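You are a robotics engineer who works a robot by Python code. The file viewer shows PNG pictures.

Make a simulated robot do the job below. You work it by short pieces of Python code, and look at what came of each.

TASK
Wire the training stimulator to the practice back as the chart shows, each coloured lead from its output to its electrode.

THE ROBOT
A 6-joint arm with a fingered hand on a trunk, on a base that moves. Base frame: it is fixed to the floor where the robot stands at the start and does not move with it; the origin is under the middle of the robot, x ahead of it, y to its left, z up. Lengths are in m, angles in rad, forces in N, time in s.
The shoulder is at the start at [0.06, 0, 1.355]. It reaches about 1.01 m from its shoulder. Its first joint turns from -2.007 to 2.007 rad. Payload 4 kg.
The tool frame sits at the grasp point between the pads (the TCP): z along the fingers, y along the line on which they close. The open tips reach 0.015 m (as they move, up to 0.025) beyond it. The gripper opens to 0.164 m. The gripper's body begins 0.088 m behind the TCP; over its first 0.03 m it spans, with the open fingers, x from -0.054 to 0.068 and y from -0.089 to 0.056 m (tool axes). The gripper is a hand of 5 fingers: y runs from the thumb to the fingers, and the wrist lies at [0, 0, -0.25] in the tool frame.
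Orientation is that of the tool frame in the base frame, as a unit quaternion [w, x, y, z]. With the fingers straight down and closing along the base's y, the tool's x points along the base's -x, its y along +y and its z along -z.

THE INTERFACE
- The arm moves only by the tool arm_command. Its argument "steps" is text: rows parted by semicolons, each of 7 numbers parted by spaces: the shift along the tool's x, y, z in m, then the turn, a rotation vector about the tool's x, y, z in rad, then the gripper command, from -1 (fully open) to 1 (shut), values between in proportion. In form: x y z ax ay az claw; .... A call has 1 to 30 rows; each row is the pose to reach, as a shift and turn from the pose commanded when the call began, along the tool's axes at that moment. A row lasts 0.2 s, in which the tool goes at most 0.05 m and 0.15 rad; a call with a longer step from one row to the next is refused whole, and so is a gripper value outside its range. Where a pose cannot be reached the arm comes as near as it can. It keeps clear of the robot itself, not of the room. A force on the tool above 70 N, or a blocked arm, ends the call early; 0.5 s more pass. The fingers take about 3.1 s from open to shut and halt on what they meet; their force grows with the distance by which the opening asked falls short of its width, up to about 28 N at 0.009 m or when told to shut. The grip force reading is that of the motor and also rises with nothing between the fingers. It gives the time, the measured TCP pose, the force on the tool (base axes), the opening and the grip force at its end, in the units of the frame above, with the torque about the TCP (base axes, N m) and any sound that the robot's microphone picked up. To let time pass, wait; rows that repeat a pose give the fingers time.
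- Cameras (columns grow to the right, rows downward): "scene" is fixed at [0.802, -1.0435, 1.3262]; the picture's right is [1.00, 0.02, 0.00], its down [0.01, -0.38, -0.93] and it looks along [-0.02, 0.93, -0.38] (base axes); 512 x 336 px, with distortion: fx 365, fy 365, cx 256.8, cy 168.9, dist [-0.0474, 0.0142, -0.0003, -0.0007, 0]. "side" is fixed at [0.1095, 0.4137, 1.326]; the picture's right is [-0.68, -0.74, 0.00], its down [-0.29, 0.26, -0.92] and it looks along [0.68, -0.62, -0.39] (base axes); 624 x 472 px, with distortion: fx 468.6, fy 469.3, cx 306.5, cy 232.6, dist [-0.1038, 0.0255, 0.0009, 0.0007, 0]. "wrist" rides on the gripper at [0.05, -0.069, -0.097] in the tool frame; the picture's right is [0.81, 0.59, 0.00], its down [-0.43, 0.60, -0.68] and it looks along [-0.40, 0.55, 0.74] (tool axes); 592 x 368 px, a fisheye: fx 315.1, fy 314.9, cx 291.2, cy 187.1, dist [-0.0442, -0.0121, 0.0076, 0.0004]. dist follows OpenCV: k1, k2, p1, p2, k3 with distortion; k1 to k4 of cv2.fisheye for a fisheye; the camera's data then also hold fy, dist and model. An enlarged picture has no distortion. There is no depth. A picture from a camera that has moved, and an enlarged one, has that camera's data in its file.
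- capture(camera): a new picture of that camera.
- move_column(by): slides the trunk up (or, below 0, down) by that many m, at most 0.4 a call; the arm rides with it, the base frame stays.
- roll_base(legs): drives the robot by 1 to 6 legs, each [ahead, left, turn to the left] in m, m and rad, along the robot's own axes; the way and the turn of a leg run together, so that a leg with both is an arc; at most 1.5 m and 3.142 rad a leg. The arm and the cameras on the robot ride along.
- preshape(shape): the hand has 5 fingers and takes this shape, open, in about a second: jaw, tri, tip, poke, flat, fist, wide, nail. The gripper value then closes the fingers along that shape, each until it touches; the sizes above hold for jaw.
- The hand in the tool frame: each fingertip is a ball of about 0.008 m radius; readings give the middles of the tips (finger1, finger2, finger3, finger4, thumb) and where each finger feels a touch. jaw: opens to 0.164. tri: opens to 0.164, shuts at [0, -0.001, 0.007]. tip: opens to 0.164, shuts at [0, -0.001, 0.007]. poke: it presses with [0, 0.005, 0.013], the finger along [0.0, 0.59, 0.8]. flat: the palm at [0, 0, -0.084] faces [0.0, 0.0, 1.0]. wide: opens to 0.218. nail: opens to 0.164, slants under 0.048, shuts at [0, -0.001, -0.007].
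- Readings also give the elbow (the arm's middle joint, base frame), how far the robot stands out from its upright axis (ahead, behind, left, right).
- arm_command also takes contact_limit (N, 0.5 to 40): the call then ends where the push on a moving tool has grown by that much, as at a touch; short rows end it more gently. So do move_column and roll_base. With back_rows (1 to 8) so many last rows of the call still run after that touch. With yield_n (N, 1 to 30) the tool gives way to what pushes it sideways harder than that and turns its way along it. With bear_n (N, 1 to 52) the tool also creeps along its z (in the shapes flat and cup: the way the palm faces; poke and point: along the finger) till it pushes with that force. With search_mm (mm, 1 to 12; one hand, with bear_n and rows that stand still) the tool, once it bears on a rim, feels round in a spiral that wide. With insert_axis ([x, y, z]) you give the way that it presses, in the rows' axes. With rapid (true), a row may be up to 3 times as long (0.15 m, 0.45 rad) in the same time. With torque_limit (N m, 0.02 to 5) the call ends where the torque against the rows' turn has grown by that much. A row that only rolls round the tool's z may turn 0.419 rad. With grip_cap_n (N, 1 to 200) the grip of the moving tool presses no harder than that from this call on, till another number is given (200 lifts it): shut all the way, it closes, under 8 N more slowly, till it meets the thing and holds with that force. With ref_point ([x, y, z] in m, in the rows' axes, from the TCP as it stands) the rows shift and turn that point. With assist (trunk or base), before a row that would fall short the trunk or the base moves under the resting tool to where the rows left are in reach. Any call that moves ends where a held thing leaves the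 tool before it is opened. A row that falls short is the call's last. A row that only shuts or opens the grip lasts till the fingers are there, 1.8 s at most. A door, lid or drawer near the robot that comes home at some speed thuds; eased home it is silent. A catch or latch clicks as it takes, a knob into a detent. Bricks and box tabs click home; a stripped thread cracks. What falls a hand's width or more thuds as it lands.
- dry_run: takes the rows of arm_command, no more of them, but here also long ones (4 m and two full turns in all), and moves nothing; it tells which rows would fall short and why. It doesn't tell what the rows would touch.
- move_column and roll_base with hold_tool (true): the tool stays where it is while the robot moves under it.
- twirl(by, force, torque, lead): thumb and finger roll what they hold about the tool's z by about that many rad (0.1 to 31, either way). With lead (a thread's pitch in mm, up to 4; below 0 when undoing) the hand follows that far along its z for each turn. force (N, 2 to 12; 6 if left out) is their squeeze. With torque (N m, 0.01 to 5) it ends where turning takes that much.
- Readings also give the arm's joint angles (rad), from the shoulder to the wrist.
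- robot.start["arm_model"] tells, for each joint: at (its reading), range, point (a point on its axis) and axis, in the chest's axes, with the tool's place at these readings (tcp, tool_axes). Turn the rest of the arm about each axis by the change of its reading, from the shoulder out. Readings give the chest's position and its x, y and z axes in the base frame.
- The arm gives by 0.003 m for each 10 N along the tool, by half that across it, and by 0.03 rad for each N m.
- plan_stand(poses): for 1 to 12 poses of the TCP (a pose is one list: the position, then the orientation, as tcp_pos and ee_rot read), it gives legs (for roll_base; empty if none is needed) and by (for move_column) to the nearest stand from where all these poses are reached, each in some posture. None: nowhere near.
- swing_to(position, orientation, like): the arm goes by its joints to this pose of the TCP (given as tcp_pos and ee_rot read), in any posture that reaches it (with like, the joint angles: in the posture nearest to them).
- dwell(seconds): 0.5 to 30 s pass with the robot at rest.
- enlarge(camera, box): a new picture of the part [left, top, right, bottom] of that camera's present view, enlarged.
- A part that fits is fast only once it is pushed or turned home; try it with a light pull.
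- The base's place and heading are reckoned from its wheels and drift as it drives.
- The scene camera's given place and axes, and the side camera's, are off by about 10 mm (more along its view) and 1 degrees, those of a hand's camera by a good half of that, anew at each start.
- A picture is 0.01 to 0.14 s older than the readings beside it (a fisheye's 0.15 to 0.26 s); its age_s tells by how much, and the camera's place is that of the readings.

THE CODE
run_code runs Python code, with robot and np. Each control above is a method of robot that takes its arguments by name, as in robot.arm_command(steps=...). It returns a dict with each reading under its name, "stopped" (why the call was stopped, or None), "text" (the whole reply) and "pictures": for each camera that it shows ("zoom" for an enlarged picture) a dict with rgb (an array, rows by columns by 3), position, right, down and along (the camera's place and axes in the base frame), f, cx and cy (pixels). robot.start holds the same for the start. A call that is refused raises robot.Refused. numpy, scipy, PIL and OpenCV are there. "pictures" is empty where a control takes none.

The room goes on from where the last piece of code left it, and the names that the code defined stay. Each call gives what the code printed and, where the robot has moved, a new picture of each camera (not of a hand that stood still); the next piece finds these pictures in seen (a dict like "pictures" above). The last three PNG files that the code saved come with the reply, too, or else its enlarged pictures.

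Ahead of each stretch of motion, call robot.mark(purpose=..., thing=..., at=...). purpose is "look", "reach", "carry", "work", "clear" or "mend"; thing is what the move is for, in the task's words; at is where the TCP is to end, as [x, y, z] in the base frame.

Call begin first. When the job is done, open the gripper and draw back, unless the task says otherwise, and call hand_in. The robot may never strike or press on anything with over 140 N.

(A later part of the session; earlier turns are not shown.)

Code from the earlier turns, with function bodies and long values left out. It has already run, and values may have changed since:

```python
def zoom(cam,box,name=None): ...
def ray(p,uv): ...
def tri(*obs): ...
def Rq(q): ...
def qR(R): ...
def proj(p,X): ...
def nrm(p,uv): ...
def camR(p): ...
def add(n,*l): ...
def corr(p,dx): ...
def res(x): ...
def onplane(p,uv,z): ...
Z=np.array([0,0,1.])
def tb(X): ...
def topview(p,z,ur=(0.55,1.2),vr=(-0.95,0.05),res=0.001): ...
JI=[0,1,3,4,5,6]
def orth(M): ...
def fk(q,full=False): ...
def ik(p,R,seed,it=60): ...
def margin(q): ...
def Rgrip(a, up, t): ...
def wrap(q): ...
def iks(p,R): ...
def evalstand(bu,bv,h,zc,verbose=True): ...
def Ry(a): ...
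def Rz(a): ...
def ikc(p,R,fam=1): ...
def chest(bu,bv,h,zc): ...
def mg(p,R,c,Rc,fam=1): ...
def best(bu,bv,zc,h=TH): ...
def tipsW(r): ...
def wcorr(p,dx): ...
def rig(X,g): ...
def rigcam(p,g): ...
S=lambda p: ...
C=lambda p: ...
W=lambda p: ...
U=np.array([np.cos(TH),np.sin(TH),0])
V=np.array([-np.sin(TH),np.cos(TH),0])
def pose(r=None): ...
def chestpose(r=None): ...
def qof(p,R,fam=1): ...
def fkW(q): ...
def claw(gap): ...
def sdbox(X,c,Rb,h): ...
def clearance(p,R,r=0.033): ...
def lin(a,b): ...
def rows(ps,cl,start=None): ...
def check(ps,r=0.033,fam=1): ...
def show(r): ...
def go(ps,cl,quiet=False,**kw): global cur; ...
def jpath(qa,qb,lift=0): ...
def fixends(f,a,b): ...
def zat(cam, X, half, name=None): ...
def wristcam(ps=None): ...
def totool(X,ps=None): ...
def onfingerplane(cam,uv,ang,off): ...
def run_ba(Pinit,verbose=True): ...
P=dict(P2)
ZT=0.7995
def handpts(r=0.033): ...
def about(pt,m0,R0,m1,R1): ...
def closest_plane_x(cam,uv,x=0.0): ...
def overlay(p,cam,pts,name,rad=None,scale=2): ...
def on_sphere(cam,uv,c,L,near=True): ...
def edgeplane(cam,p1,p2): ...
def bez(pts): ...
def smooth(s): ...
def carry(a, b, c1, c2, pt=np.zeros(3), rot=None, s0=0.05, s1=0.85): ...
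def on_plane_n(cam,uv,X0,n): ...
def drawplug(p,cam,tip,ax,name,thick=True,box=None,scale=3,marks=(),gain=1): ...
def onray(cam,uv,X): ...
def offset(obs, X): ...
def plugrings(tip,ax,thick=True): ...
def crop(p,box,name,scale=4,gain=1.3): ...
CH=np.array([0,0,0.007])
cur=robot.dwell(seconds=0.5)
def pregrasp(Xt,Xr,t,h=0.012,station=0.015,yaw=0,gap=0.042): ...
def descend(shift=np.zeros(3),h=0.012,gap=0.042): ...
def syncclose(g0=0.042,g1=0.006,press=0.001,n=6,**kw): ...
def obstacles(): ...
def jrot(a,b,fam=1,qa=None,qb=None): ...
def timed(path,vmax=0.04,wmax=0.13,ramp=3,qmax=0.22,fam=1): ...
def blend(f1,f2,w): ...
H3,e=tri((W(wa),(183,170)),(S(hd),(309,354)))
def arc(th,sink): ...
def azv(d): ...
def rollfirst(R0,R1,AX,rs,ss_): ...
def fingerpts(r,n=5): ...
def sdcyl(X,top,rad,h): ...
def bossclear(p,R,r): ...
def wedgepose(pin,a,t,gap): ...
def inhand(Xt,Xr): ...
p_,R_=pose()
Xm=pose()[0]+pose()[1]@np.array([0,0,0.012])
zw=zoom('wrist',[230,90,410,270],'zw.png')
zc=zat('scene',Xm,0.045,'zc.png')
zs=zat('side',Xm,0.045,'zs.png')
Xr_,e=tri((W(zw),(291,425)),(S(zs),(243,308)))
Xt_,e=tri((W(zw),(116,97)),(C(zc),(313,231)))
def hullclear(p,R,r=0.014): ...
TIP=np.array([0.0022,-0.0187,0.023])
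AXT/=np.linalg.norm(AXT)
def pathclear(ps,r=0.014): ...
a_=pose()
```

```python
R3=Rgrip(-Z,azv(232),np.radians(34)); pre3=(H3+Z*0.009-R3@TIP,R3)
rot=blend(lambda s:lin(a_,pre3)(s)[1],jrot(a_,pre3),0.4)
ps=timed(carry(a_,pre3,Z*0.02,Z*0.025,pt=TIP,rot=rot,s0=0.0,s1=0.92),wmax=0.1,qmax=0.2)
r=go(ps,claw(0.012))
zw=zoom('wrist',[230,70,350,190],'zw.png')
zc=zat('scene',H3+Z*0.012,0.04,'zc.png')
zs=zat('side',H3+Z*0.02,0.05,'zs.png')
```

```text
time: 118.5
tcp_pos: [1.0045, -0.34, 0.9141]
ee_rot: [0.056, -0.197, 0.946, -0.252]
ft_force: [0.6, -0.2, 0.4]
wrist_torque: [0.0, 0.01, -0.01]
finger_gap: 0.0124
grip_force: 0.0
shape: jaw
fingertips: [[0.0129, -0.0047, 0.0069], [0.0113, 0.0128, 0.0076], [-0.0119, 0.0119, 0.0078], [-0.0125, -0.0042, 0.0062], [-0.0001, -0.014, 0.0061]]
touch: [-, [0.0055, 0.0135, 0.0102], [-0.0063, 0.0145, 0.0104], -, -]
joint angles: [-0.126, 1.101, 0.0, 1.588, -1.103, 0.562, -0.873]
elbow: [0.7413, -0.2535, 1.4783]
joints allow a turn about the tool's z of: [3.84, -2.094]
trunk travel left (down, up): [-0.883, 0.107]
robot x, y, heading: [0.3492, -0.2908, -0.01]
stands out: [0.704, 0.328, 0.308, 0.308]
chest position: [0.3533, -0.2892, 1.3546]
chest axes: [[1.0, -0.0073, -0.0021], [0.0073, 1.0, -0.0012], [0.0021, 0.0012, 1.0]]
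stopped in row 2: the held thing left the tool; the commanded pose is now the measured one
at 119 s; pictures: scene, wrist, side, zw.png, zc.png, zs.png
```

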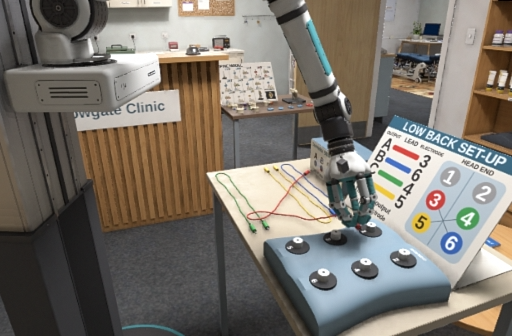

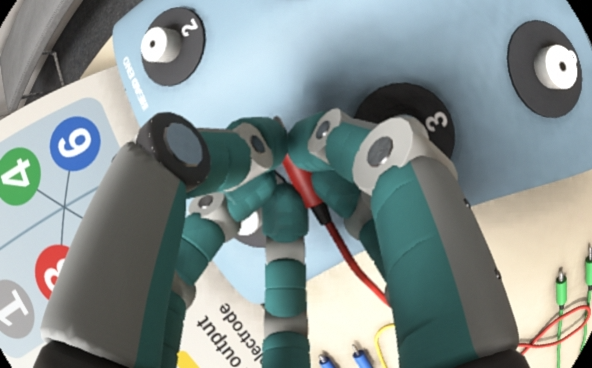

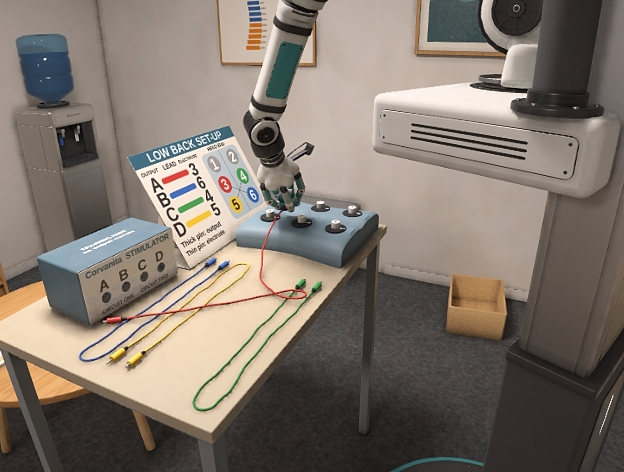

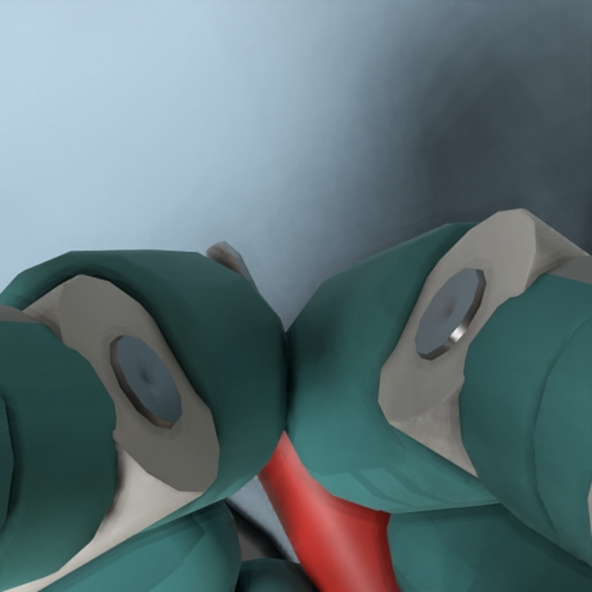

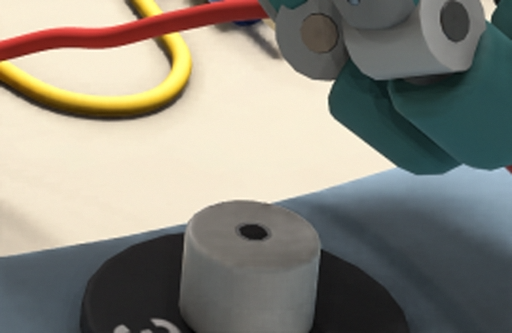

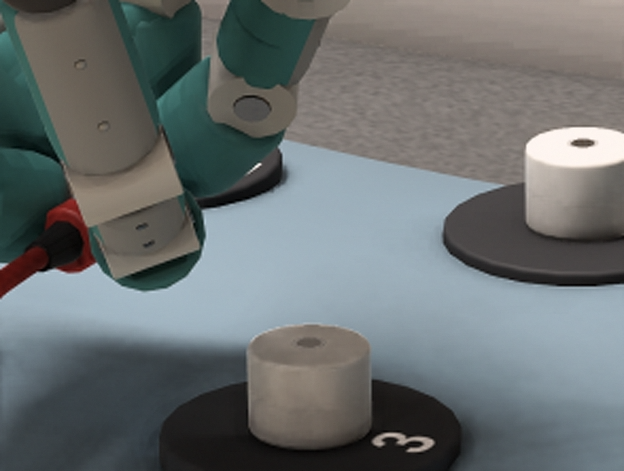

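```python
p_,R_=pose()
r=go([(p_,R_)]*3,claw(0.004),grip_cap_n=8)
Xm=pose()[0]+pose()[1]@np.array([0,0,0.012])
zw=zoom('wrist',[230,90,410,270],'zw.png')
zc=zat('scene',Xm,0.045,'zc.png')
zs=zat('side',Xm,0.045,'zs.png')
```

```text
time: 124.4
tcp_pos: [1.0047, -0.3402, 0.9141]
ee_rot: [0.056, -0.197, 0.946, -0.252]
ft_force: [0.5, -0.2, -0.4]
mean force: [0.05, -0.15, -0.14]
wrist_torque: [0.02, 0.01, 0.01]
finger_gap: 0.01
grip_force: 7.5
shape: jaw
fingertips: [[0.0078, -0.0031, 0.0057], [0.0105, 0.0084, 0.007], [-0.0111, 0.0093, 0.0072], [-0.0078, -0.0036, 0.0043], [0.0003, -0.0111, 0.0049]]
touch: [-, [0.0068, 0.0072, 0.0077], [-0.0065, 0.0066, 0.0072], -, -]
joint angles: [-0.126, 1.101, 0.0, 1.588, -1.103, 0.562, -0.873]
elbow: [0.7413, -0.2535, 1.4783]
joints allow a turn about the tool's z of: [3.84, -2.094]
trunk travel left (down, up): [-0.883, 0.107]
robot x, y, heading: [0.3492, -0.2908, -0.01]
stands out: [0.701, 0.328, 0.308, 0.308]
chest position: [0.3533, -0.2893, 1.3546]
chest axes: [[1.0, -0.0073, -0.0021], [0.0073, 1.0, -0.0011], [0.0021, 0.0011, 1.0]]
at 125 s; pictures: scene, wrist, side, zw.png, zc.png, zs.png
```

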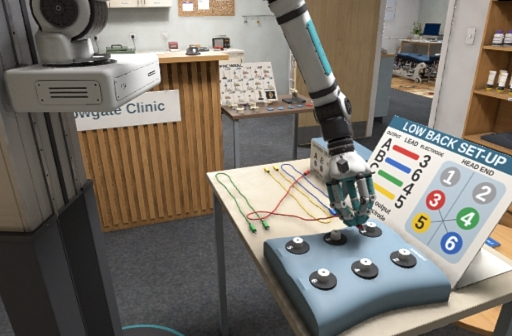

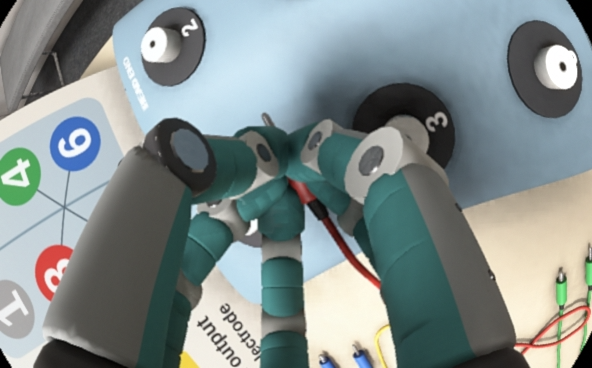

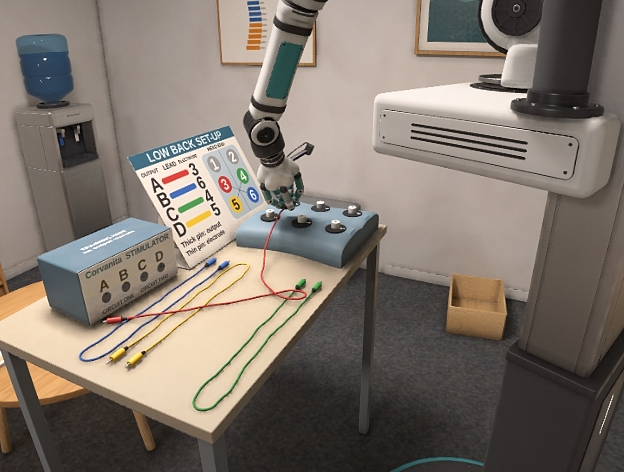

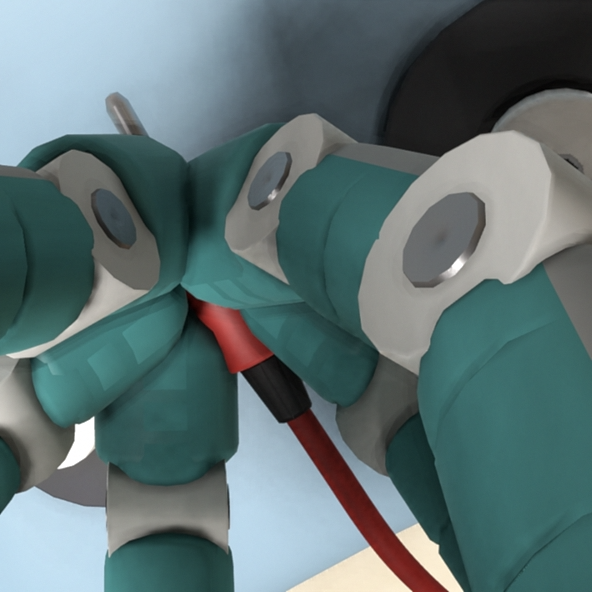

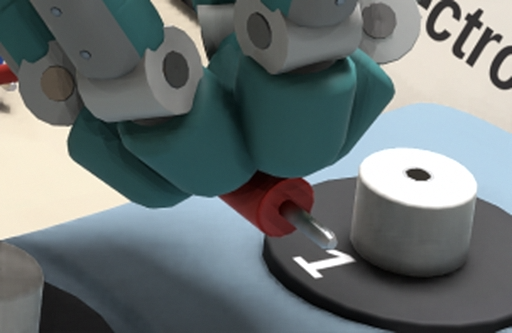

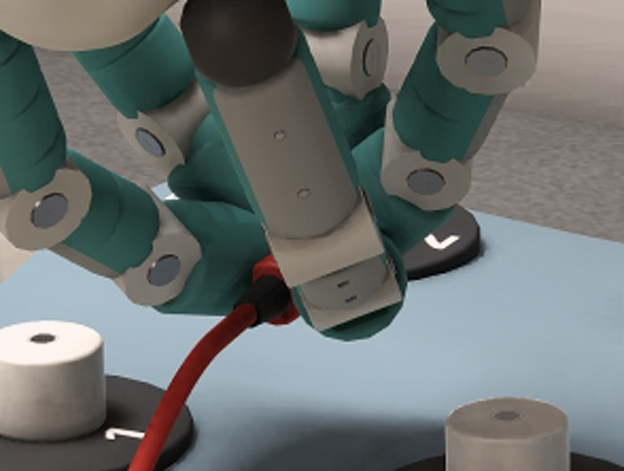

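```python
Xr_,e=tri((W(zw),(298,415)),(S(zs),(251,314))); print('relief end',tb(Xr_),e)
Xt_,e=tri((W(zw),(114,96)),(C(zc),(330,241))); print('tip',tb(Xt_),e)
TIP,AXT=inhand(Xt_,Xr_)
a_=pose()
R3=Rgrip(-Z,azv(232),np.radians(34)); pre3=(H3+Z*0.009-R3@TIP,R3)
rot=blend(lambda s:lin(a_,pre3)(s)[1],jrot(a_,pre3),0.4)
ps=timed(carry(a_,pre3,Z*0.02,Z*0.025,pt=TIP,rot=rot,s0=0.0,s1=0.92),wmax=0.1,qmax=0.2)
print(pathclear(ps))
r=go(ps,1.0)
zw=zoom('wrist',[230,70,350,190],'zw.png')
zc=zat('scene',H3+Z*0.012,0.04,'zc.png')
zs=zat('side',H3+Z*0.02,0.05,'zs.png')
```

```text
relief end [ 0.8085 -0.6638  0.1001] [0.0006518062903107278, 0.0006518062903109434]
tip [ 0.8095 -0.7145  0.1021] [0.00033173742369015986, 0.0003317374236904403]
len 0.0507 TIP [ 0.0009 -0.0187  0.0252] AX [ 0.015 -0.886  0.464] t 27.7
f1 from tip 22.8  lateral 7.2  above 10.1  dist 12.4
f2 from tip 32.3  lateral 10.1  above 3.6  dist 10.7
f3 from tip 33.4  lateral -11.5  above 3.0  dist 11.9
f4 from tip 23.2  lateral -8.4  above 11.5  dist 14.3
th from tip 16.2  lateral -0.4  above 14.5  dist 14.5
{}
time: 132.5
tcp_pos: [0.9577, -0.3579, 0.924]
ee_rot: [0.069, 0.127, 0.873, 0.465]
ft_force: [-0.3, -0.6, -0.3]
wrist_torque: [0.01, -0.03, -0.04]
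finger_gap: 0.0092
grip_force: 7.8
shape: jaw
fingertips: [[0.0078, -0.0031, 0.0057], [0.0108, 0.0075, 0.0079], [-0.0111, 0.0093, 0.0072], [-0.0078, -0.0036, 0.0043], [0.0003, -0.0111, 0.0049]]
touch: [-, [0.0072, 0.0057, 0.0079], [-0.0069, 0.0069, 0.0072], -, -]
joint angles: [0.492, 1.288, 0.0, 1.424, 1.126, 1.119, -2.677]
elbow: [0.7161, -0.4595, 1.4141]
joints allow a turn about the tool's z of: [5.585, -0.349]
trunk travel left (down, up): [-0.883, 0.107]
robot x, y, heading: [0.3492, -0.2908, -0.01]
stands out: [0.651, 0.328, 0.308, 0.316]
chest position: [0.354, -0.2918, 1.3537]
chest axes: [[1.0, -0.0073, -0.0019], [0.0073, 1.0, 0.0002], [0.0019, -0.0002, 1.0]]
at 133 s; pictures: scene, wrist, side, zw.png, zc.png, zs.png
```

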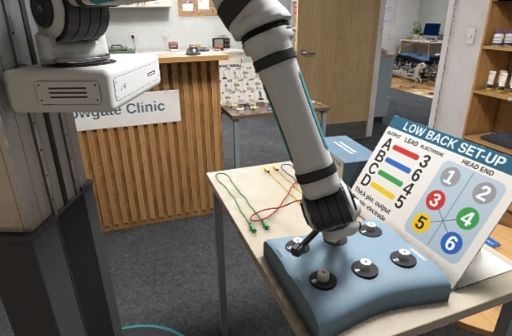

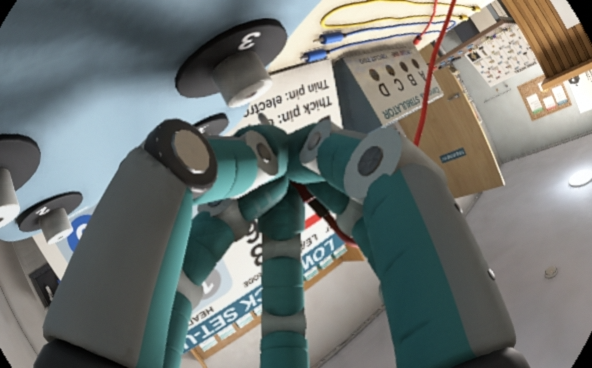

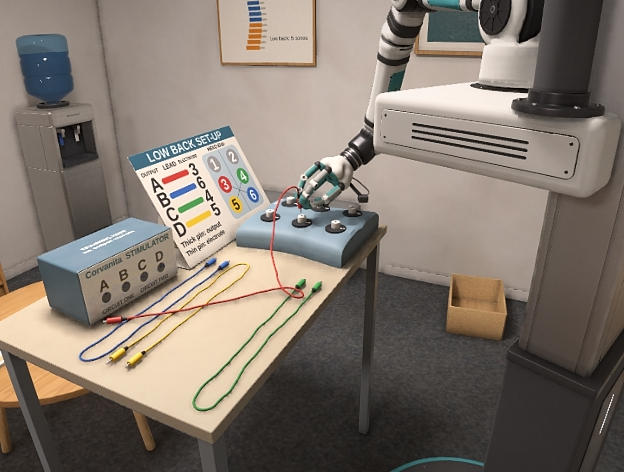

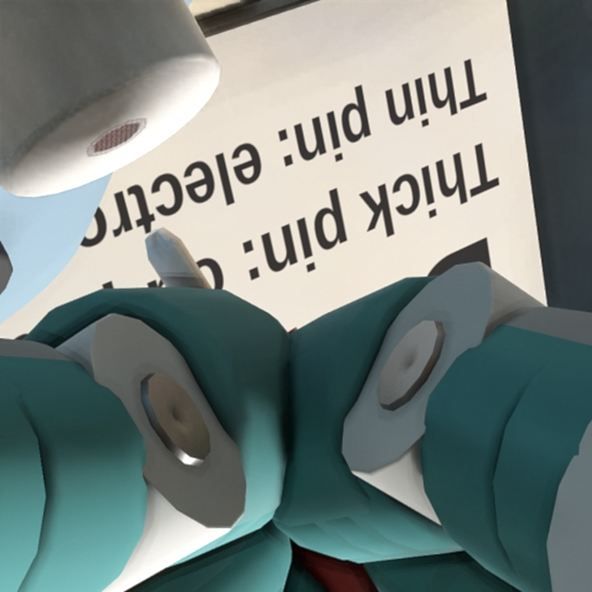

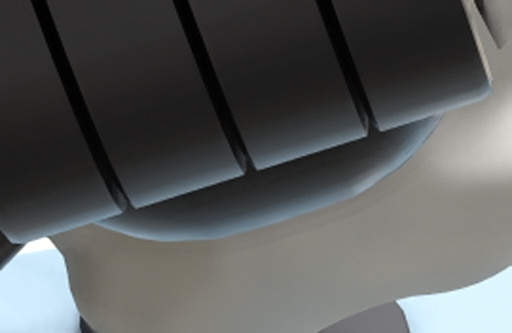

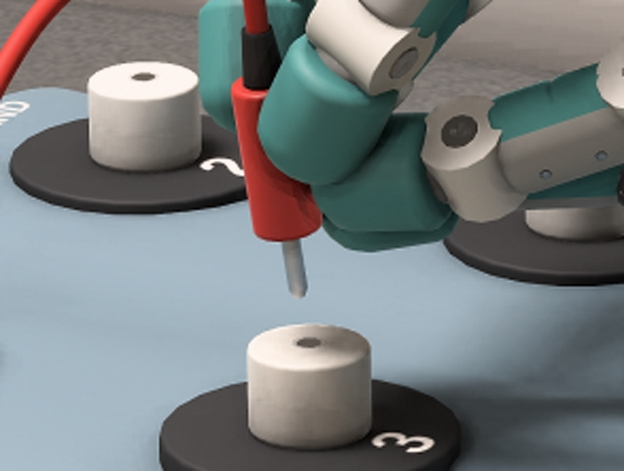

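```python
Xt_,e=tri((W(zw),(154,232)),(S(zs),(299,297))); print('tip',tb(Xt_),e)
Xh,e=tri((W(zw),(117,138)),(S(zs),(309,343))); print('hole',tb(Xh),e,tb(H3))
dl=offset([(W(zw),(154,232),(117,138),0.0004),(S(zs),(299,297),(309,343),0.0003)],Xt_)
print('offset uvz',np.array([dl@U,dl@V,dl[2]])*1e3)
Xr_=on_plane_n(S(zs),(256,32),Xt_,pose()[1][:,0]); print(tb(Xr_))
TIP,AXT=inhand(Xt_,Xr_); print('axis uvz',tb(pose()[1]@AXT+ZT*Z))
```

```text
tip [ 0.7658 -0.6764  0.0911] [0.00015202339390520218, 0.00015202339390539047]
hole [ 0.7639 -0.6762  0.0828] [0.00014476224909741839, 0.0001447622490974246] [ 0.7635 -0.6751  0.0839]
resid mm [np.float64(0.01), np.float64(0.01)] sd mm [0.3213 0.3617 0.2719]
offset uvz [-1.909   0.2072 -8.2941]
[ 0.7703 -0.6706  0.1415]
len 0.0509 TIP [ 0.     -0.0217  0.0275] AX [ 0.    -0.902  0.431] t 25.5
f1 from tip 26.2  lateral 7.8  above 11.6  dist 14.0
f2 from tip 34.8  lateral 10.8  above 5.1  dist 11.9
f3 from tip 36.7  lateral -11.1  above 4.9  dist 12.2
f4 from tip 26.3  lateral -7.8  above 13.1  dist 15.3
th from tip 19.3  lateral 0.3  above 15.8  dist 15.8
axis uvz [-0.0882 -0.1159 -0.9893]
at 133 s; pictures: none, as the robot has not moved
```

```python
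p_,R_=pose(); lat=dl-Z*dl[2]; ax=R_@AXT
ps=[(p_+lat*0.6-Z*0.002,R_),(p_+lat-Z*0.005,R_),(p_+lat-Z*0.0072,R_)]
m=p_+dl
ps+=[(m+ax*d,R_) for d in (0.0005,0.002,0.0033,0.0045)]
r=go(ps,1.0,contact_limit=2.0)
zw=zoom('wrist',[230,70,350,190],'zw.png')
zs=zat('side',H3+Z*0.02,0.05,'zs.png')
```

```text
time: 137.7
tcp_pos: [0.9542, -0.3581, 0.9126]
ee_rot: [0.069, 0.127, 0.873, 0.465]
ft_force: [-0.2, 0.6, 1.0]
wrist_torque: [0.03, 0.0, -0.01]
finger_gap: 0.0092
grip_force: 7.9
shape: jaw
fingertips: [[0.0078, -0.0031, 0.0057], [0.0108, 0.0075, 0.0079], [-0.0103, 0.0092, 0.0067], [-0.0081, -0.002, 0.0052], [0.0003, -0.0111, 0.0049]]
touch: [-, -, [-0.0066, 0.008, 0.0111], -, -]
joint angles: [0.496, 1.314, 0.0, 1.41, 1.127, 1.117, -2.69]
elbow: [0.7188, -0.4603, 1.405]
joints allow a turn about the tool's z of: [5.585, -0.175]
trunk travel left (down, up): [-0.883, 0.107]
robot x, y, heading: [0.3492, -0.2908, -0.01]
stands out: [0.647, 0.328, 0.308, 0.317]
chest position: [0.3539, -0.2917, 1.3537]
chest axes: [[1.0, -0.0073, -0.0019], [0.0073, 1.0, 0.0002], [0.0019, -0.0002, 1.0]]
stopped in row 7: the force on the tool changed by as much as was asked; the commanded pose now lies on the row's line, as far along as the tool got
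at 138 s; pictures: scene, wrist, side, zw.png, zs.png
```

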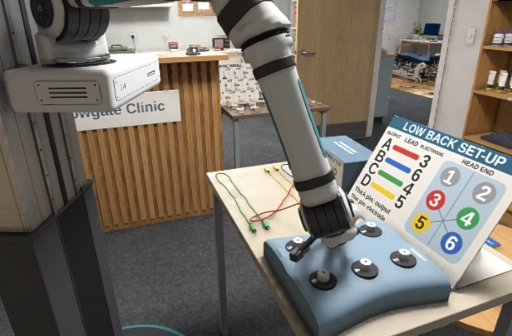

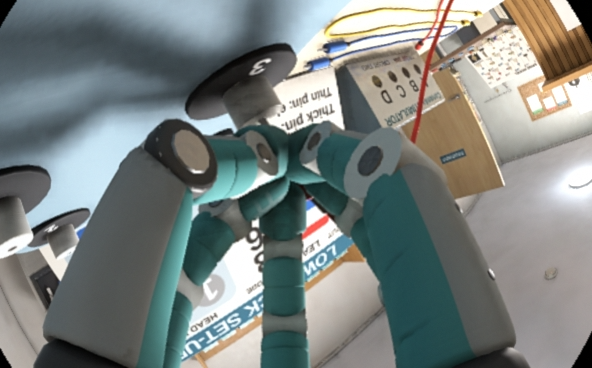

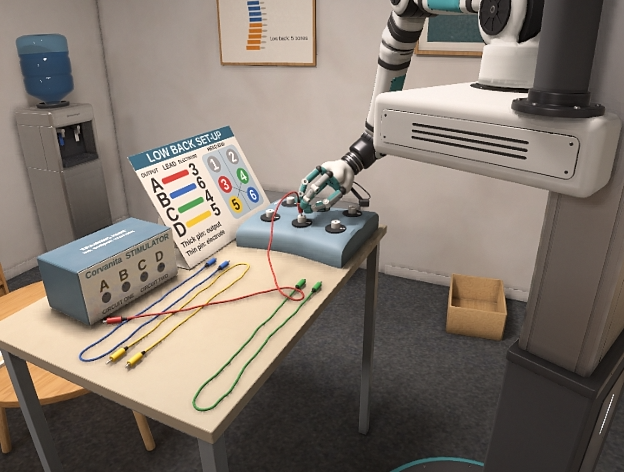

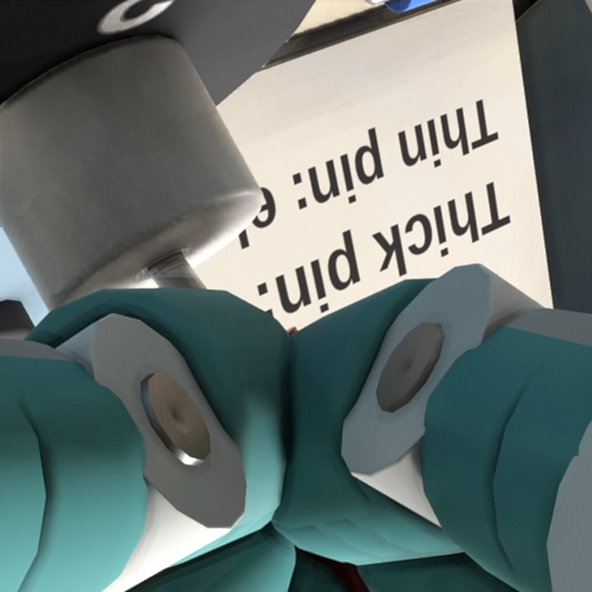

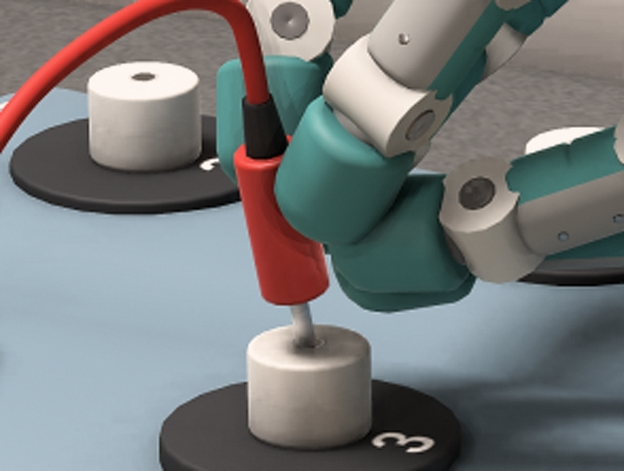

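```python
PIN=np.array([0,0.009,0.0105])
p_,R_=pose(); m0=p_+R_@PIN
robot.mark(purpose='work',thing='red lead, thin pin into electrode 3',at=list(map(float,H3+Z*0.02)))
R1=Rgrip(-Z,azv(232),np.radians(44)); m1=m0+azv(232)*0.0065+Z*0.0001
f=about(PIN,m0,R_,m1,R1); ps=[f(s) for s in (0.15,0.4,0.65,0.87,1.0)]
r=go(ps,1.0,contact_limit=3.0)
zw=zoom('wrist',[230,70,350,190],'zw.png')
zs=zat('side',H3+Z*0.02,0.05,'zs.png')
```

```text
time: 139.7
tcp_pos: [0.9539, -0.3652, 0.9139]
ee_rot: [0.055, 0.131, 0.911, 0.388]
ft_force: [0.1, 0.0, 0.9]
wrist_torque: [0.02, -0.02, 0.01]
finger_gap: 0.0092
grip_force: 7.8
shape: jaw
fingertips: [[0.0078, -0.0031, 0.0057], [0.011, 0.0084, 0.0069], [-0.0103, 0.0092, 0.0067], [-0.0081, -0.002, 0.0052], [0.0003, -0.0111, 0.0049]]
touch: [-, -, [-0.0077, 0.0078, 0.0114], -, -]
joint angles: [0.457, 1.218, 0.0, 1.496, 1.054, 0.956, -2.62]
elbow: [0.717, -0.4476, 1.4394]
joints allow a turn about the tool's z of: [5.585, -0.349]
trunk travel left (down, up): [-0.883, 0.107]
robot x, y, heading: [0.3492, -0.2908, -0.01]
stands out: [0.647, 0.328, 0.308, 0.308]
chest position: [0.3538, -0.2916, 1.3537]
chest axes: [[1.0, -0.0073, -0.0018], [0.0073, 1.0, 0.0001], [0.0018, -0.0002, 1.0]]
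at 140 s; pictures: scene, wrist, side, zw.png, zs.png
```

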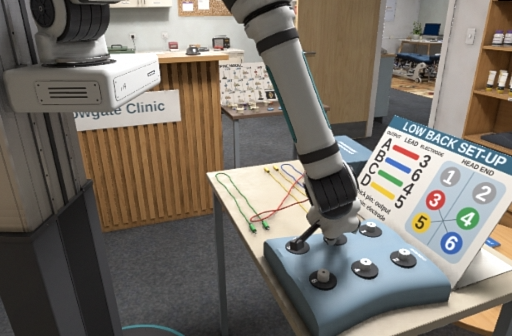

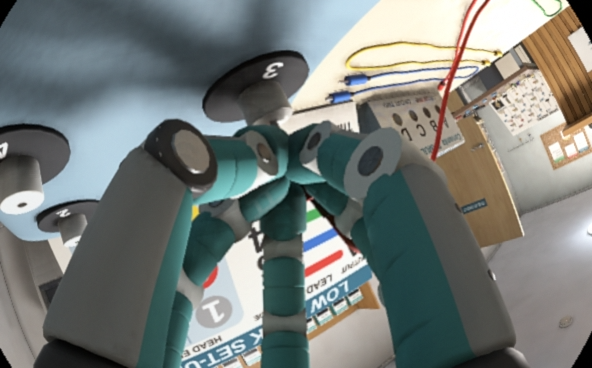

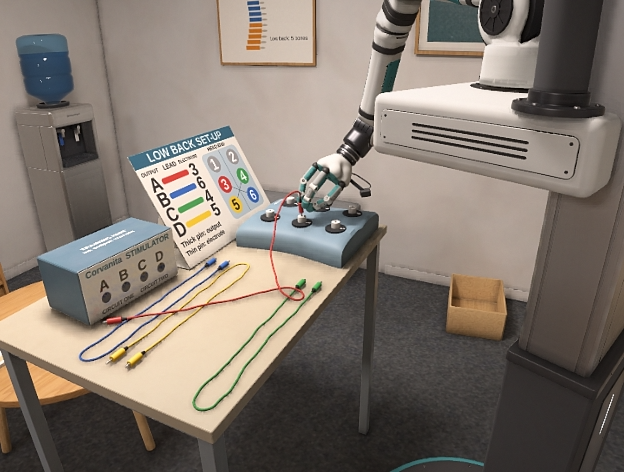

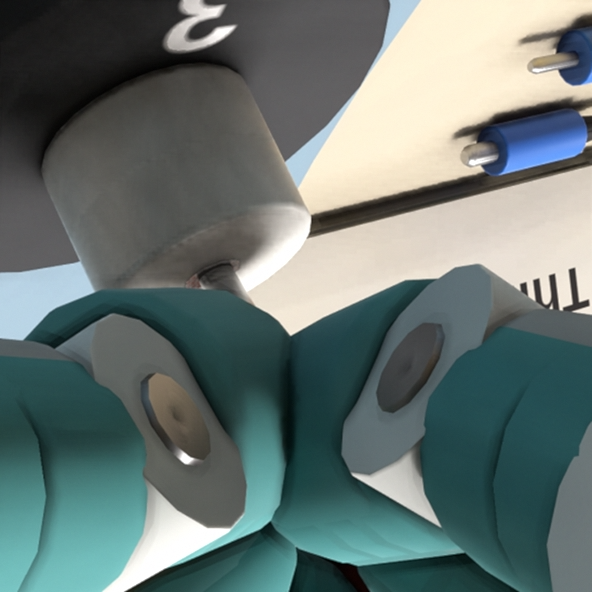

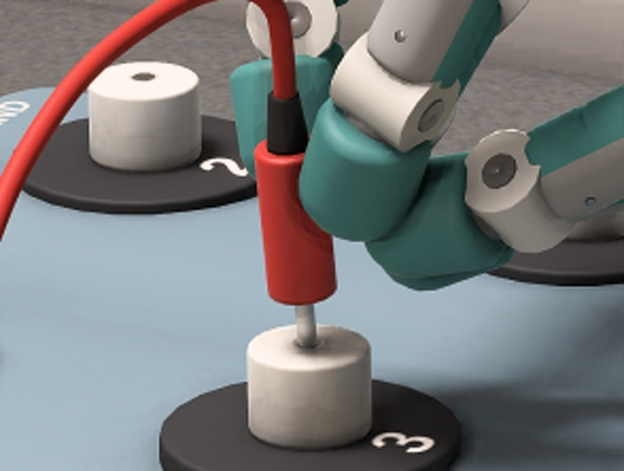

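```python
p_,R_=pose(); tipw=np.array([*Xh[:2],Xh[2]-0.003]); tp=R_.T@(tipw-p_)
R1=Rgrip(-Z,azv(232),np.radians(38.5))
f=about(tp,tipw,R_,tipw-Z*0.0005,R1); ps=[f(s) for s in (0.35,0.75,1.0)]
pe=ps[-1][0]; ps+=[(pe-Z*d,R1) for d in np.arange(0.0015,0.0131,0.0015)]
print(pathclear(ps))
r=go(ps,1.0,contact_limit=4.0)
zw=zoom('wrist',[230,70,350,190],'zw.png')
zs=zat('side',H3+Z*0.02,0.05,'zs.png')
```

```text
{'E3': 0.0064, 'back': 0.008, 'D3': 0.0112}
time: 144.6
tcp_pos: [0.953, -0.3686, 0.9001]
ee_rot: [0.062, 0.128, 0.892, 0.428]
ft_force: [-0.2, -0.8, 0.9]
wrist_torque: [0.0, 0.04, 0.0]
finger_gap: 0.0001
grip_force: 8.0
shape: jaw
fingertips: [[0.0085, -0.0037, 0.0108], [0.0039, 0.0074, 0.0104], [-0.0074, 0.0078, 0.0116], [-0.0046, -0.0033, 0.0087], [0.0008, -0.0104, 0.0088]]
joint angles: [0.49, 1.302, 0.0, 1.417, 1.082, 1.044, -2.665]
elbow: [0.7215, -0.4579, 1.4129]
joints allow a turn about the tool's z of: [5.585, -0.349]
trunk travel left (down, up): [-0.883, 0.107]
robot x, y, heading: [0.3492, -0.2908, -0.01]
stands out: [0.637, 0.328, 0.308, 0.316]
chest position: [0.354, -0.2918, 1.3537]
chest axes: [[1.0, -0.0073, -0.0019], [0.0073, 1.0, 0.0003], [0.0019, -0.0003, 1.0]]
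at 145 s; pictures: scene, wrist, side, zw.png, zs.png
```

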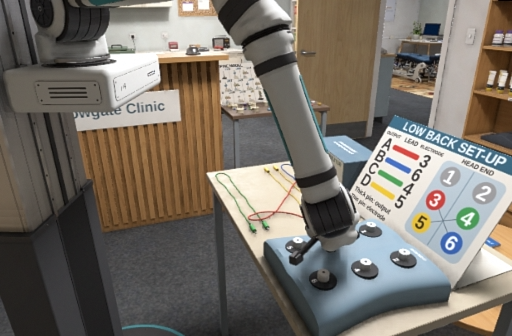

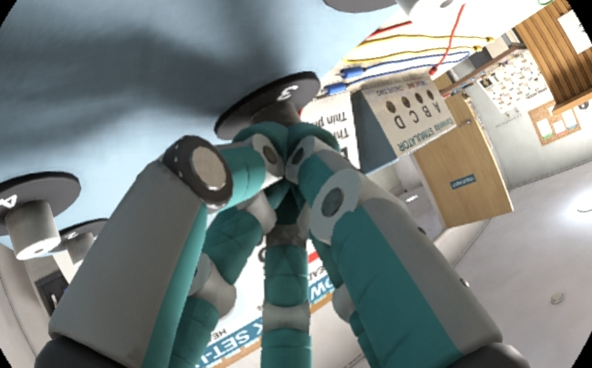

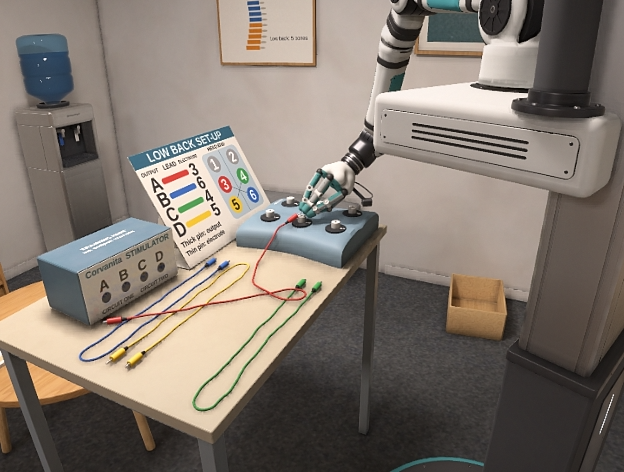

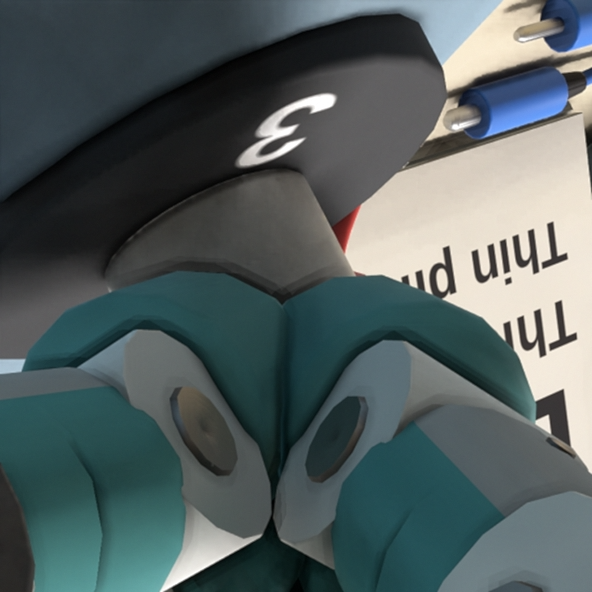

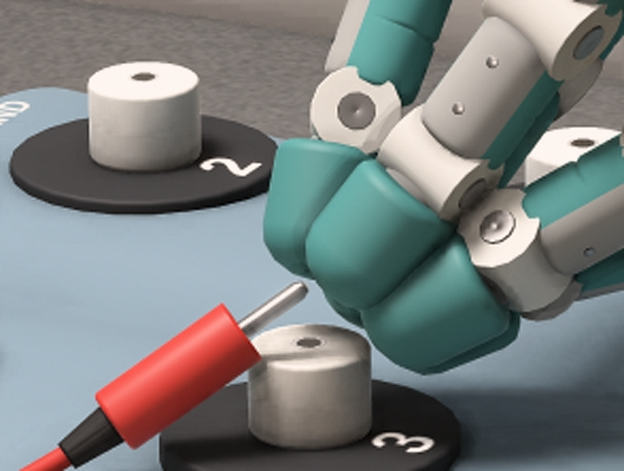

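```python
Xg=H3+V*0.035+U*0.01-Z*0.01
zs=zat('side',Xg,0.07,'zs.png')
zc=zat('scene',Xg,0.09,'zc.png')
zw=zoom('wrist',[260,0,460,200],'zw.png')
```

```text
at 145 s; pictures: zs.png, zc.png, zw.png
```

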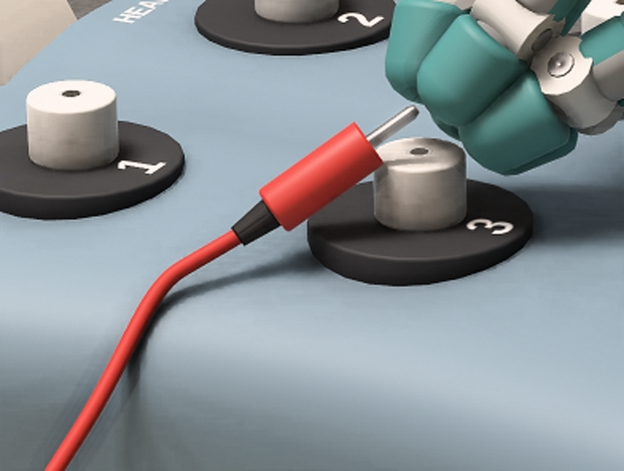

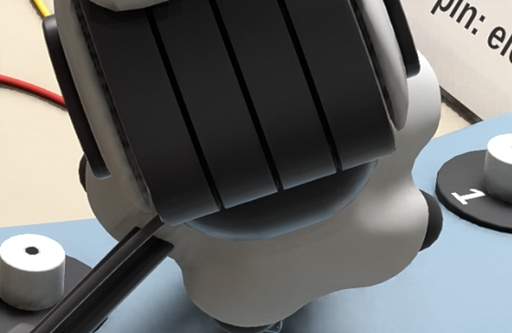

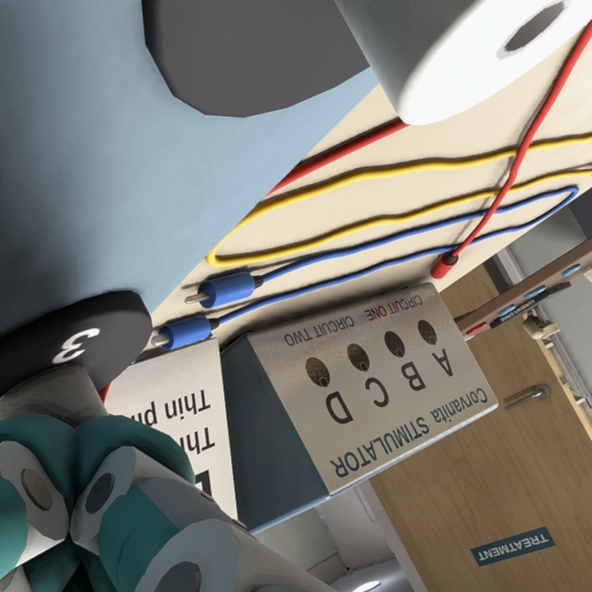

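```python
def thumbpose(Tc,a,t,gap):
    R=Rgrip(a,Z,np.radians(t)); r_=0.008+gap/2
    return Tc-R@np.array([0,-r_,0.0065]),R
a_=pose()
for az in (210,222,235,250):
    hov=thumbpose(H3+Z*0.05,azv(az),28,0.034); q=qof(*hov); print(az,None if q is None else q[JI].round(2))
    R=Rgrip(azv(az),Z,np.radians(65)); q=qof(H3-azv(az)*0.03+Z*0.005,R); print('   t65',None if q is None else q[JI].round(2))
hov=thumbpose(H3+Z*0.05,azv(228),28,0.034)
path=carry(a_,hov,Z*0.03+azv(232)*0.03,Z*0.02,pt=CH,rot=jrot(a_,hov),s0=0.15,s1=1.0)
ps=timed(path); check(ps,0.025); print(pathclear(ps[2:],0.02))
for i in range(0,len(ps),2): print(i,tb(ps[i][0]+ps[i][1]@CH).round(3),ps[i][1][:,2].round(2),qof(*ps[i])[JI].round(2))
```

```text
210 [-0.1   1.24  1.2  -0.4   1.08 -0.56]
   t65 None
222 [-0.13  1.18  1.32 -0.49  0.98 -0.64]
   t65 None
235 [-0.15  1.13  1.45 -0.62  0.86 -0.71]
   t65 [-0.32  1.67  0.78 -0.89  1.55 -0.58]
250 [-0.17  1.07  1.6  -0.79  0.71 -0.77]
   t65 [-0.36  1.51  1.15 -1.08  1.33 -0.46]
rows 17 min margin [1.454  1.4202 1.0609 1.7914 0.1814 0.3455] min|j5| 0.92 max dq [0.0536 0.0224 0.0651 0.1325 0.0637 0.1689]
{'table': 0.0732, 'stim': 0.2228, 'chart': 0.1401, 'back': 0.0092, 'E1': 0.0395, 'E2': 0.0703, 'E3': 0.0153, 'E4': 0.0278, 'E5': 0.0255, 'E6': 0.0239} end q [-0.1381  1.1587  1.3793 -0.5476  0.9233 -0.6771]
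{}
0 [ 0.751 -0.693  0.104] [ 0.22  0.75 -0.63] [ 0.5   1.29  1.43  1.07  1.05 -2.66]
2 [ 0.75  -0.694  0.116] [ 0.09  0.73 -0.67] [ 0.47  1.27  1.36  0.9   1.09 -2.45]
4 [ 0.754 -0.69   0.123] [-0.11  0.65 -0.75] [ 0.39  1.27  1.24  0.65  1.16 -2.12]
6 [ 0.758 -0.684  0.127] [-0.28  0.49 -0.83] [ 0.29  1.28  1.14  0.42  1.22 -1.84]
8 [ 0.764 -0.677  0.13 ] [-0.39  0.28 -0.88] [ 0.19  1.28  1.1   0.21  1.23 -1.59]
10 [ 0.769 -0.671  0.131] [-0.41  0.03 -0.91] [ 0.08  1.25  1.12 -0.    1.19 -1.35]
12 [ 0.774 -0.664  0.13 ] [-0.35 -0.2  -0.92] [-0.02  1.21  1.21 -0.22  1.09 -1.09]
14 [ 0.777 -0.66   0.126] [-0.23 -0.38 -0.9 ] [-0.11  1.17  1.33 -0.44  0.98 -0.81]
16 [ 0.778 -0.659  0.122] [-0.16 -0.44 -0.88] [-0.14  1.16  1.38 -0.55  0.92 -0.68]
at 145 s; pictures: none, as the robot has not moved
```

```python
hov=thumbpose(H3+Z*0.045,azv(230),28,0.034)
path=carry(a_,hov,Z*0.03+azv(232)*0.03,Z*0.025,pt=CH,rot=jrot(a_,hov),s0=0.15,s1=1.0)
ps=timed(path)
robot.mark(purpose='mend',thing='red lead, thin plug',at=list(map(float,hov[0])))
r=go(ps,[1.0]*3+[claw(0.034)]*(len(ps)-3))
zw=zoom('wrist',[230,90,410,270],'zw.png')
Xg=H3+azv(45)*0.02
zc=zat('scene',Xg,0.05,'zc.png')
zs=zat('side',Xg,0.05,'zs.png')
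```

```text
time: 149.2
tcp_pos: [0.9649, -0.3231, 0.9207]
ee_rot: [-0.039, 0.155, 0.958, -0.239]
ft_force: [-0.8, -0.1, -1.0]
wrist_torque: [0.03, 0.01, 0.0]
finger_gap: 0.0333
grip_force: 0.1
shape: jaw
fingertips: [[0.0226, -0.0076, 0.0072], [0.0144, 0.0193, 0.006], [-0.0156, 0.0195, 0.0057], [-0.0227, -0.0089, 0.0069], [0.0003, -0.025, 0.0068]]
joint angles: [-0.141, 1.164, 0.0, 1.393, -0.571, 0.899, -0.684]
elbow: [0.7462, -0.2461, 1.4584]
joints allow a turn about the tool's z of: [3.665, -2.269]
trunk travel left (down, up): [-0.883, 0.107]
robot x, y, heading: [0.3492, -0.2908, -0.01]
stands out: [0.713, 0.328, 0.308, 0.308]
chest position: [0.3538, -0.2891, 1.3555]
chest axes: [[1.0, -0.0073, -0.0022], [0.0073, 1.0, -0.0011], [0.0022, 0.0011, 1.0]]
at 149 s; pictures: scene, wrist, side, zw.png, zc.png, zs.png
```

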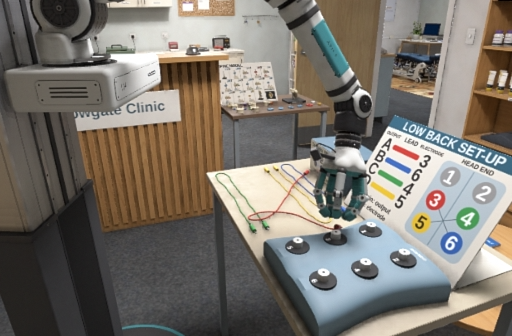

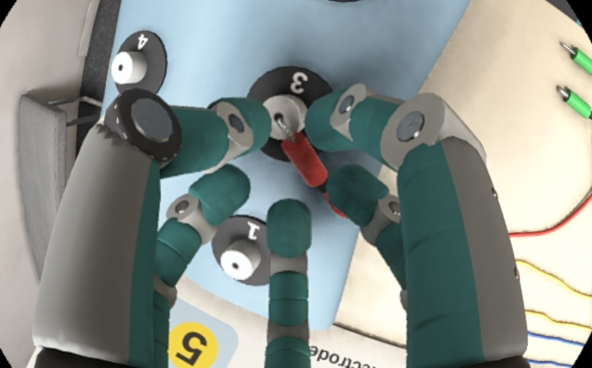

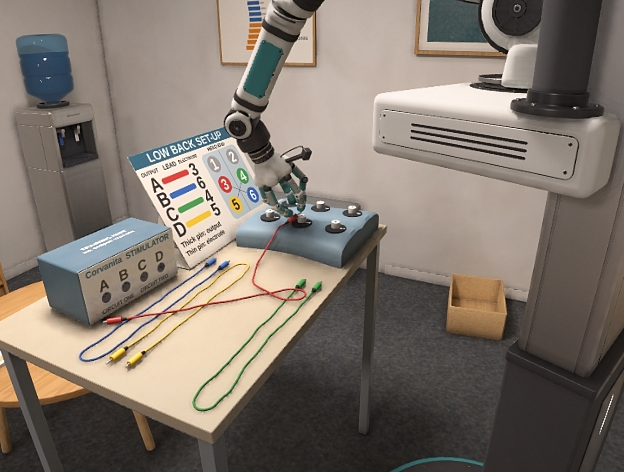

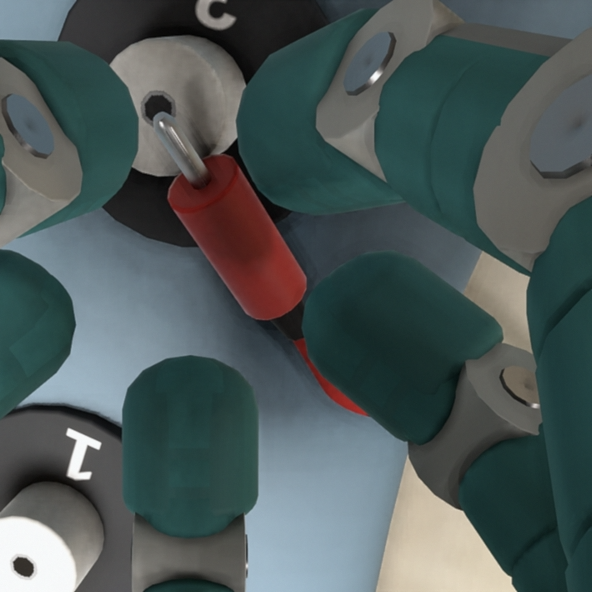

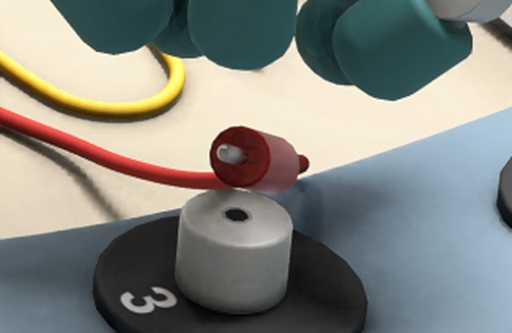

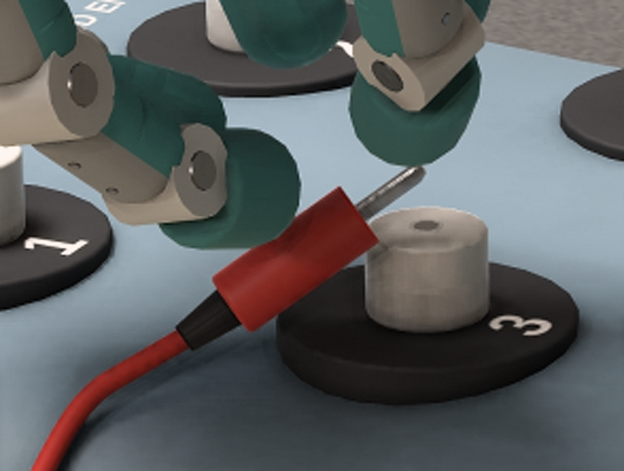

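```python
Xt_,e=tri((W(zw),(159,117)),(S(zs),(422,171)),(C(zc),(224,152))); print('tip',tb(Xt_),np.round(e,4))
Xf_,e=tri((W(zw),(203,181)),(S(zs),(360,214)),(C(zc),(240,157))); print('front',tb(Xf_),np.round(e,4))
Xr_,e=tri((W(zw),(300,337)),(S(zs),(184,339))); print('relief end',tb(Xr_),np.round(e,4))
Xh_,e=tri((W(zw),(158,106)),(S(zs),(426,226)),(C(zc),(236,214))); print('hole',tb(Xh_),np.round(e,4))
print('hole wrist',tb(onplane(W(zw),(158,106),Xh_[2])))
d=Xt_-Xr_; print(np.linalg.norm(d),'az',np.degrees(np.arctan2(d@V,d@U))%360,'elev',np.degrees(np.arcsin(d[2]/np.linalg.norm(d))))
print(np.array([tb(x) for x in tipsW(cur)]).round(4))
```

```text
tip [ 0.7626 -0.6717  0.0957] [0.0009 0.0007 0.0006]
front [ 0.7712 -0.6643  0.0886] [0.0007 0.0005 0.0004]
relief end [ 0.7966 -0.6436  0.0686] [0.0012 0.0012]
hole [ 0.7639 -0.6758  0.0836] [0.0007 0.0005 0.0005]
hole wrist [ 0.7644 -0.6763  0.0836]
0.051724912030562245 az 219.57317989366376 elev 31.52280944434731
[[ 0.7548 -0.6483  0.1184]
 [ 0.7767 -0.635   0.1068]
 [ 0.7999 -0.654   0.107 ]
 [ 0.7889 -0.6782  0.1193]
 [ 0.7622 -0.6743  0.1269]]
at 149 s; pictures: none, as the robot has not moved
```

```python
aP=azv(220); Tc=Xt_+aP*0.0003; Tc[2]=ZT+0.0958
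a_=pose(); b_=thumbpose(Tc+Z*0.013,aP,26,0.038)
ps=timed(carry(a_,b_,-Z*0.002,Z*0.006,s0=0,s1=0.9),vmax=0.008,wmax=0.06,ramp=1)
ps+=[thumbpose(Tc+Z*d,aP,26,0.038) for d in (0.010,0.007,0.0045,0.0025,0.001,-0.0005,-0.002,-0.0035)]
print(len(ps),pathclear(ps[:-3],0.027))
r=go(ps,claw(0.038),contact_limit=1.5)
print(np.array([tb(x) for x in tipsW(cur)]).round(4))
zw=zoom('wrist',[230,90,410,270],'zw.png')
zc=zat('scene',Xg,0.05,'zc.png')
zs=zat('side',Xg,0.05,'zs.png')
```

```text
13 {'E3': 0.0057, 'back': 0.0038, 'D1': 0.014}
time: 152.0
tcp_pos: [0.9695, -0.3191, 0.8921]
ee_rot: [-0.057, 0.241, 0.944, -0.218]
ft_force: [0.3, 1.2, 1.4]
wrist_torque: [0.05, 0.01, 0.01]
finger_gap: 0.0384
grip_force: 0.0
shape: jaw
fingertips: [[0.0247, -0.0088, 0.0064], [0.0161, 0.022, 0.0068], [-0.016, 0.0218, 0.007], [-0.0264, -0.0087, 0.0077], [0.0, -0.0269, 0.0055]]
touch: [-, [0.0107, 0.0236, 0.016], -, -, -]
joint angles: [-0.117, 1.257, 0.0, 1.271, -0.461, 0.939, -0.625]
elbow: [0.7566, -0.2533, 1.4243]
joints allow a turn about the tool's z of: [3.491, -2.269]
trunk travel left (down, up): [-0.883, 0.107]
robot x, y, heading: [0.3492, -0.2908, -0.01]
stands out: [0.731, 0.328, 0.308, 0.308]
chest position: [0.3537, -0.289, 1.3555]
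chest axes: [[1.0, -0.0072, -0.0021], [0.0072, 1.0, -0.0012], [0.0021, 0.0012, 1.0]]
stopped in row 11: the force on the tool changed by as much as was asked; the commanded pose now lies on the row's line, as far along as the tool got
[[ 0.7603 -0.641   0.0908]
 [ 0.7869 -0.6299  0.0769]
 [ 0.8073 -0.6548  0.0767]
 [ 0.7926 -0.6805  0.0894]
 [ 0.7639 -0.6701  0.0995]]
at 152 s; pictures: scene, wrist, side, zw.png, zc.png, zs.png
```

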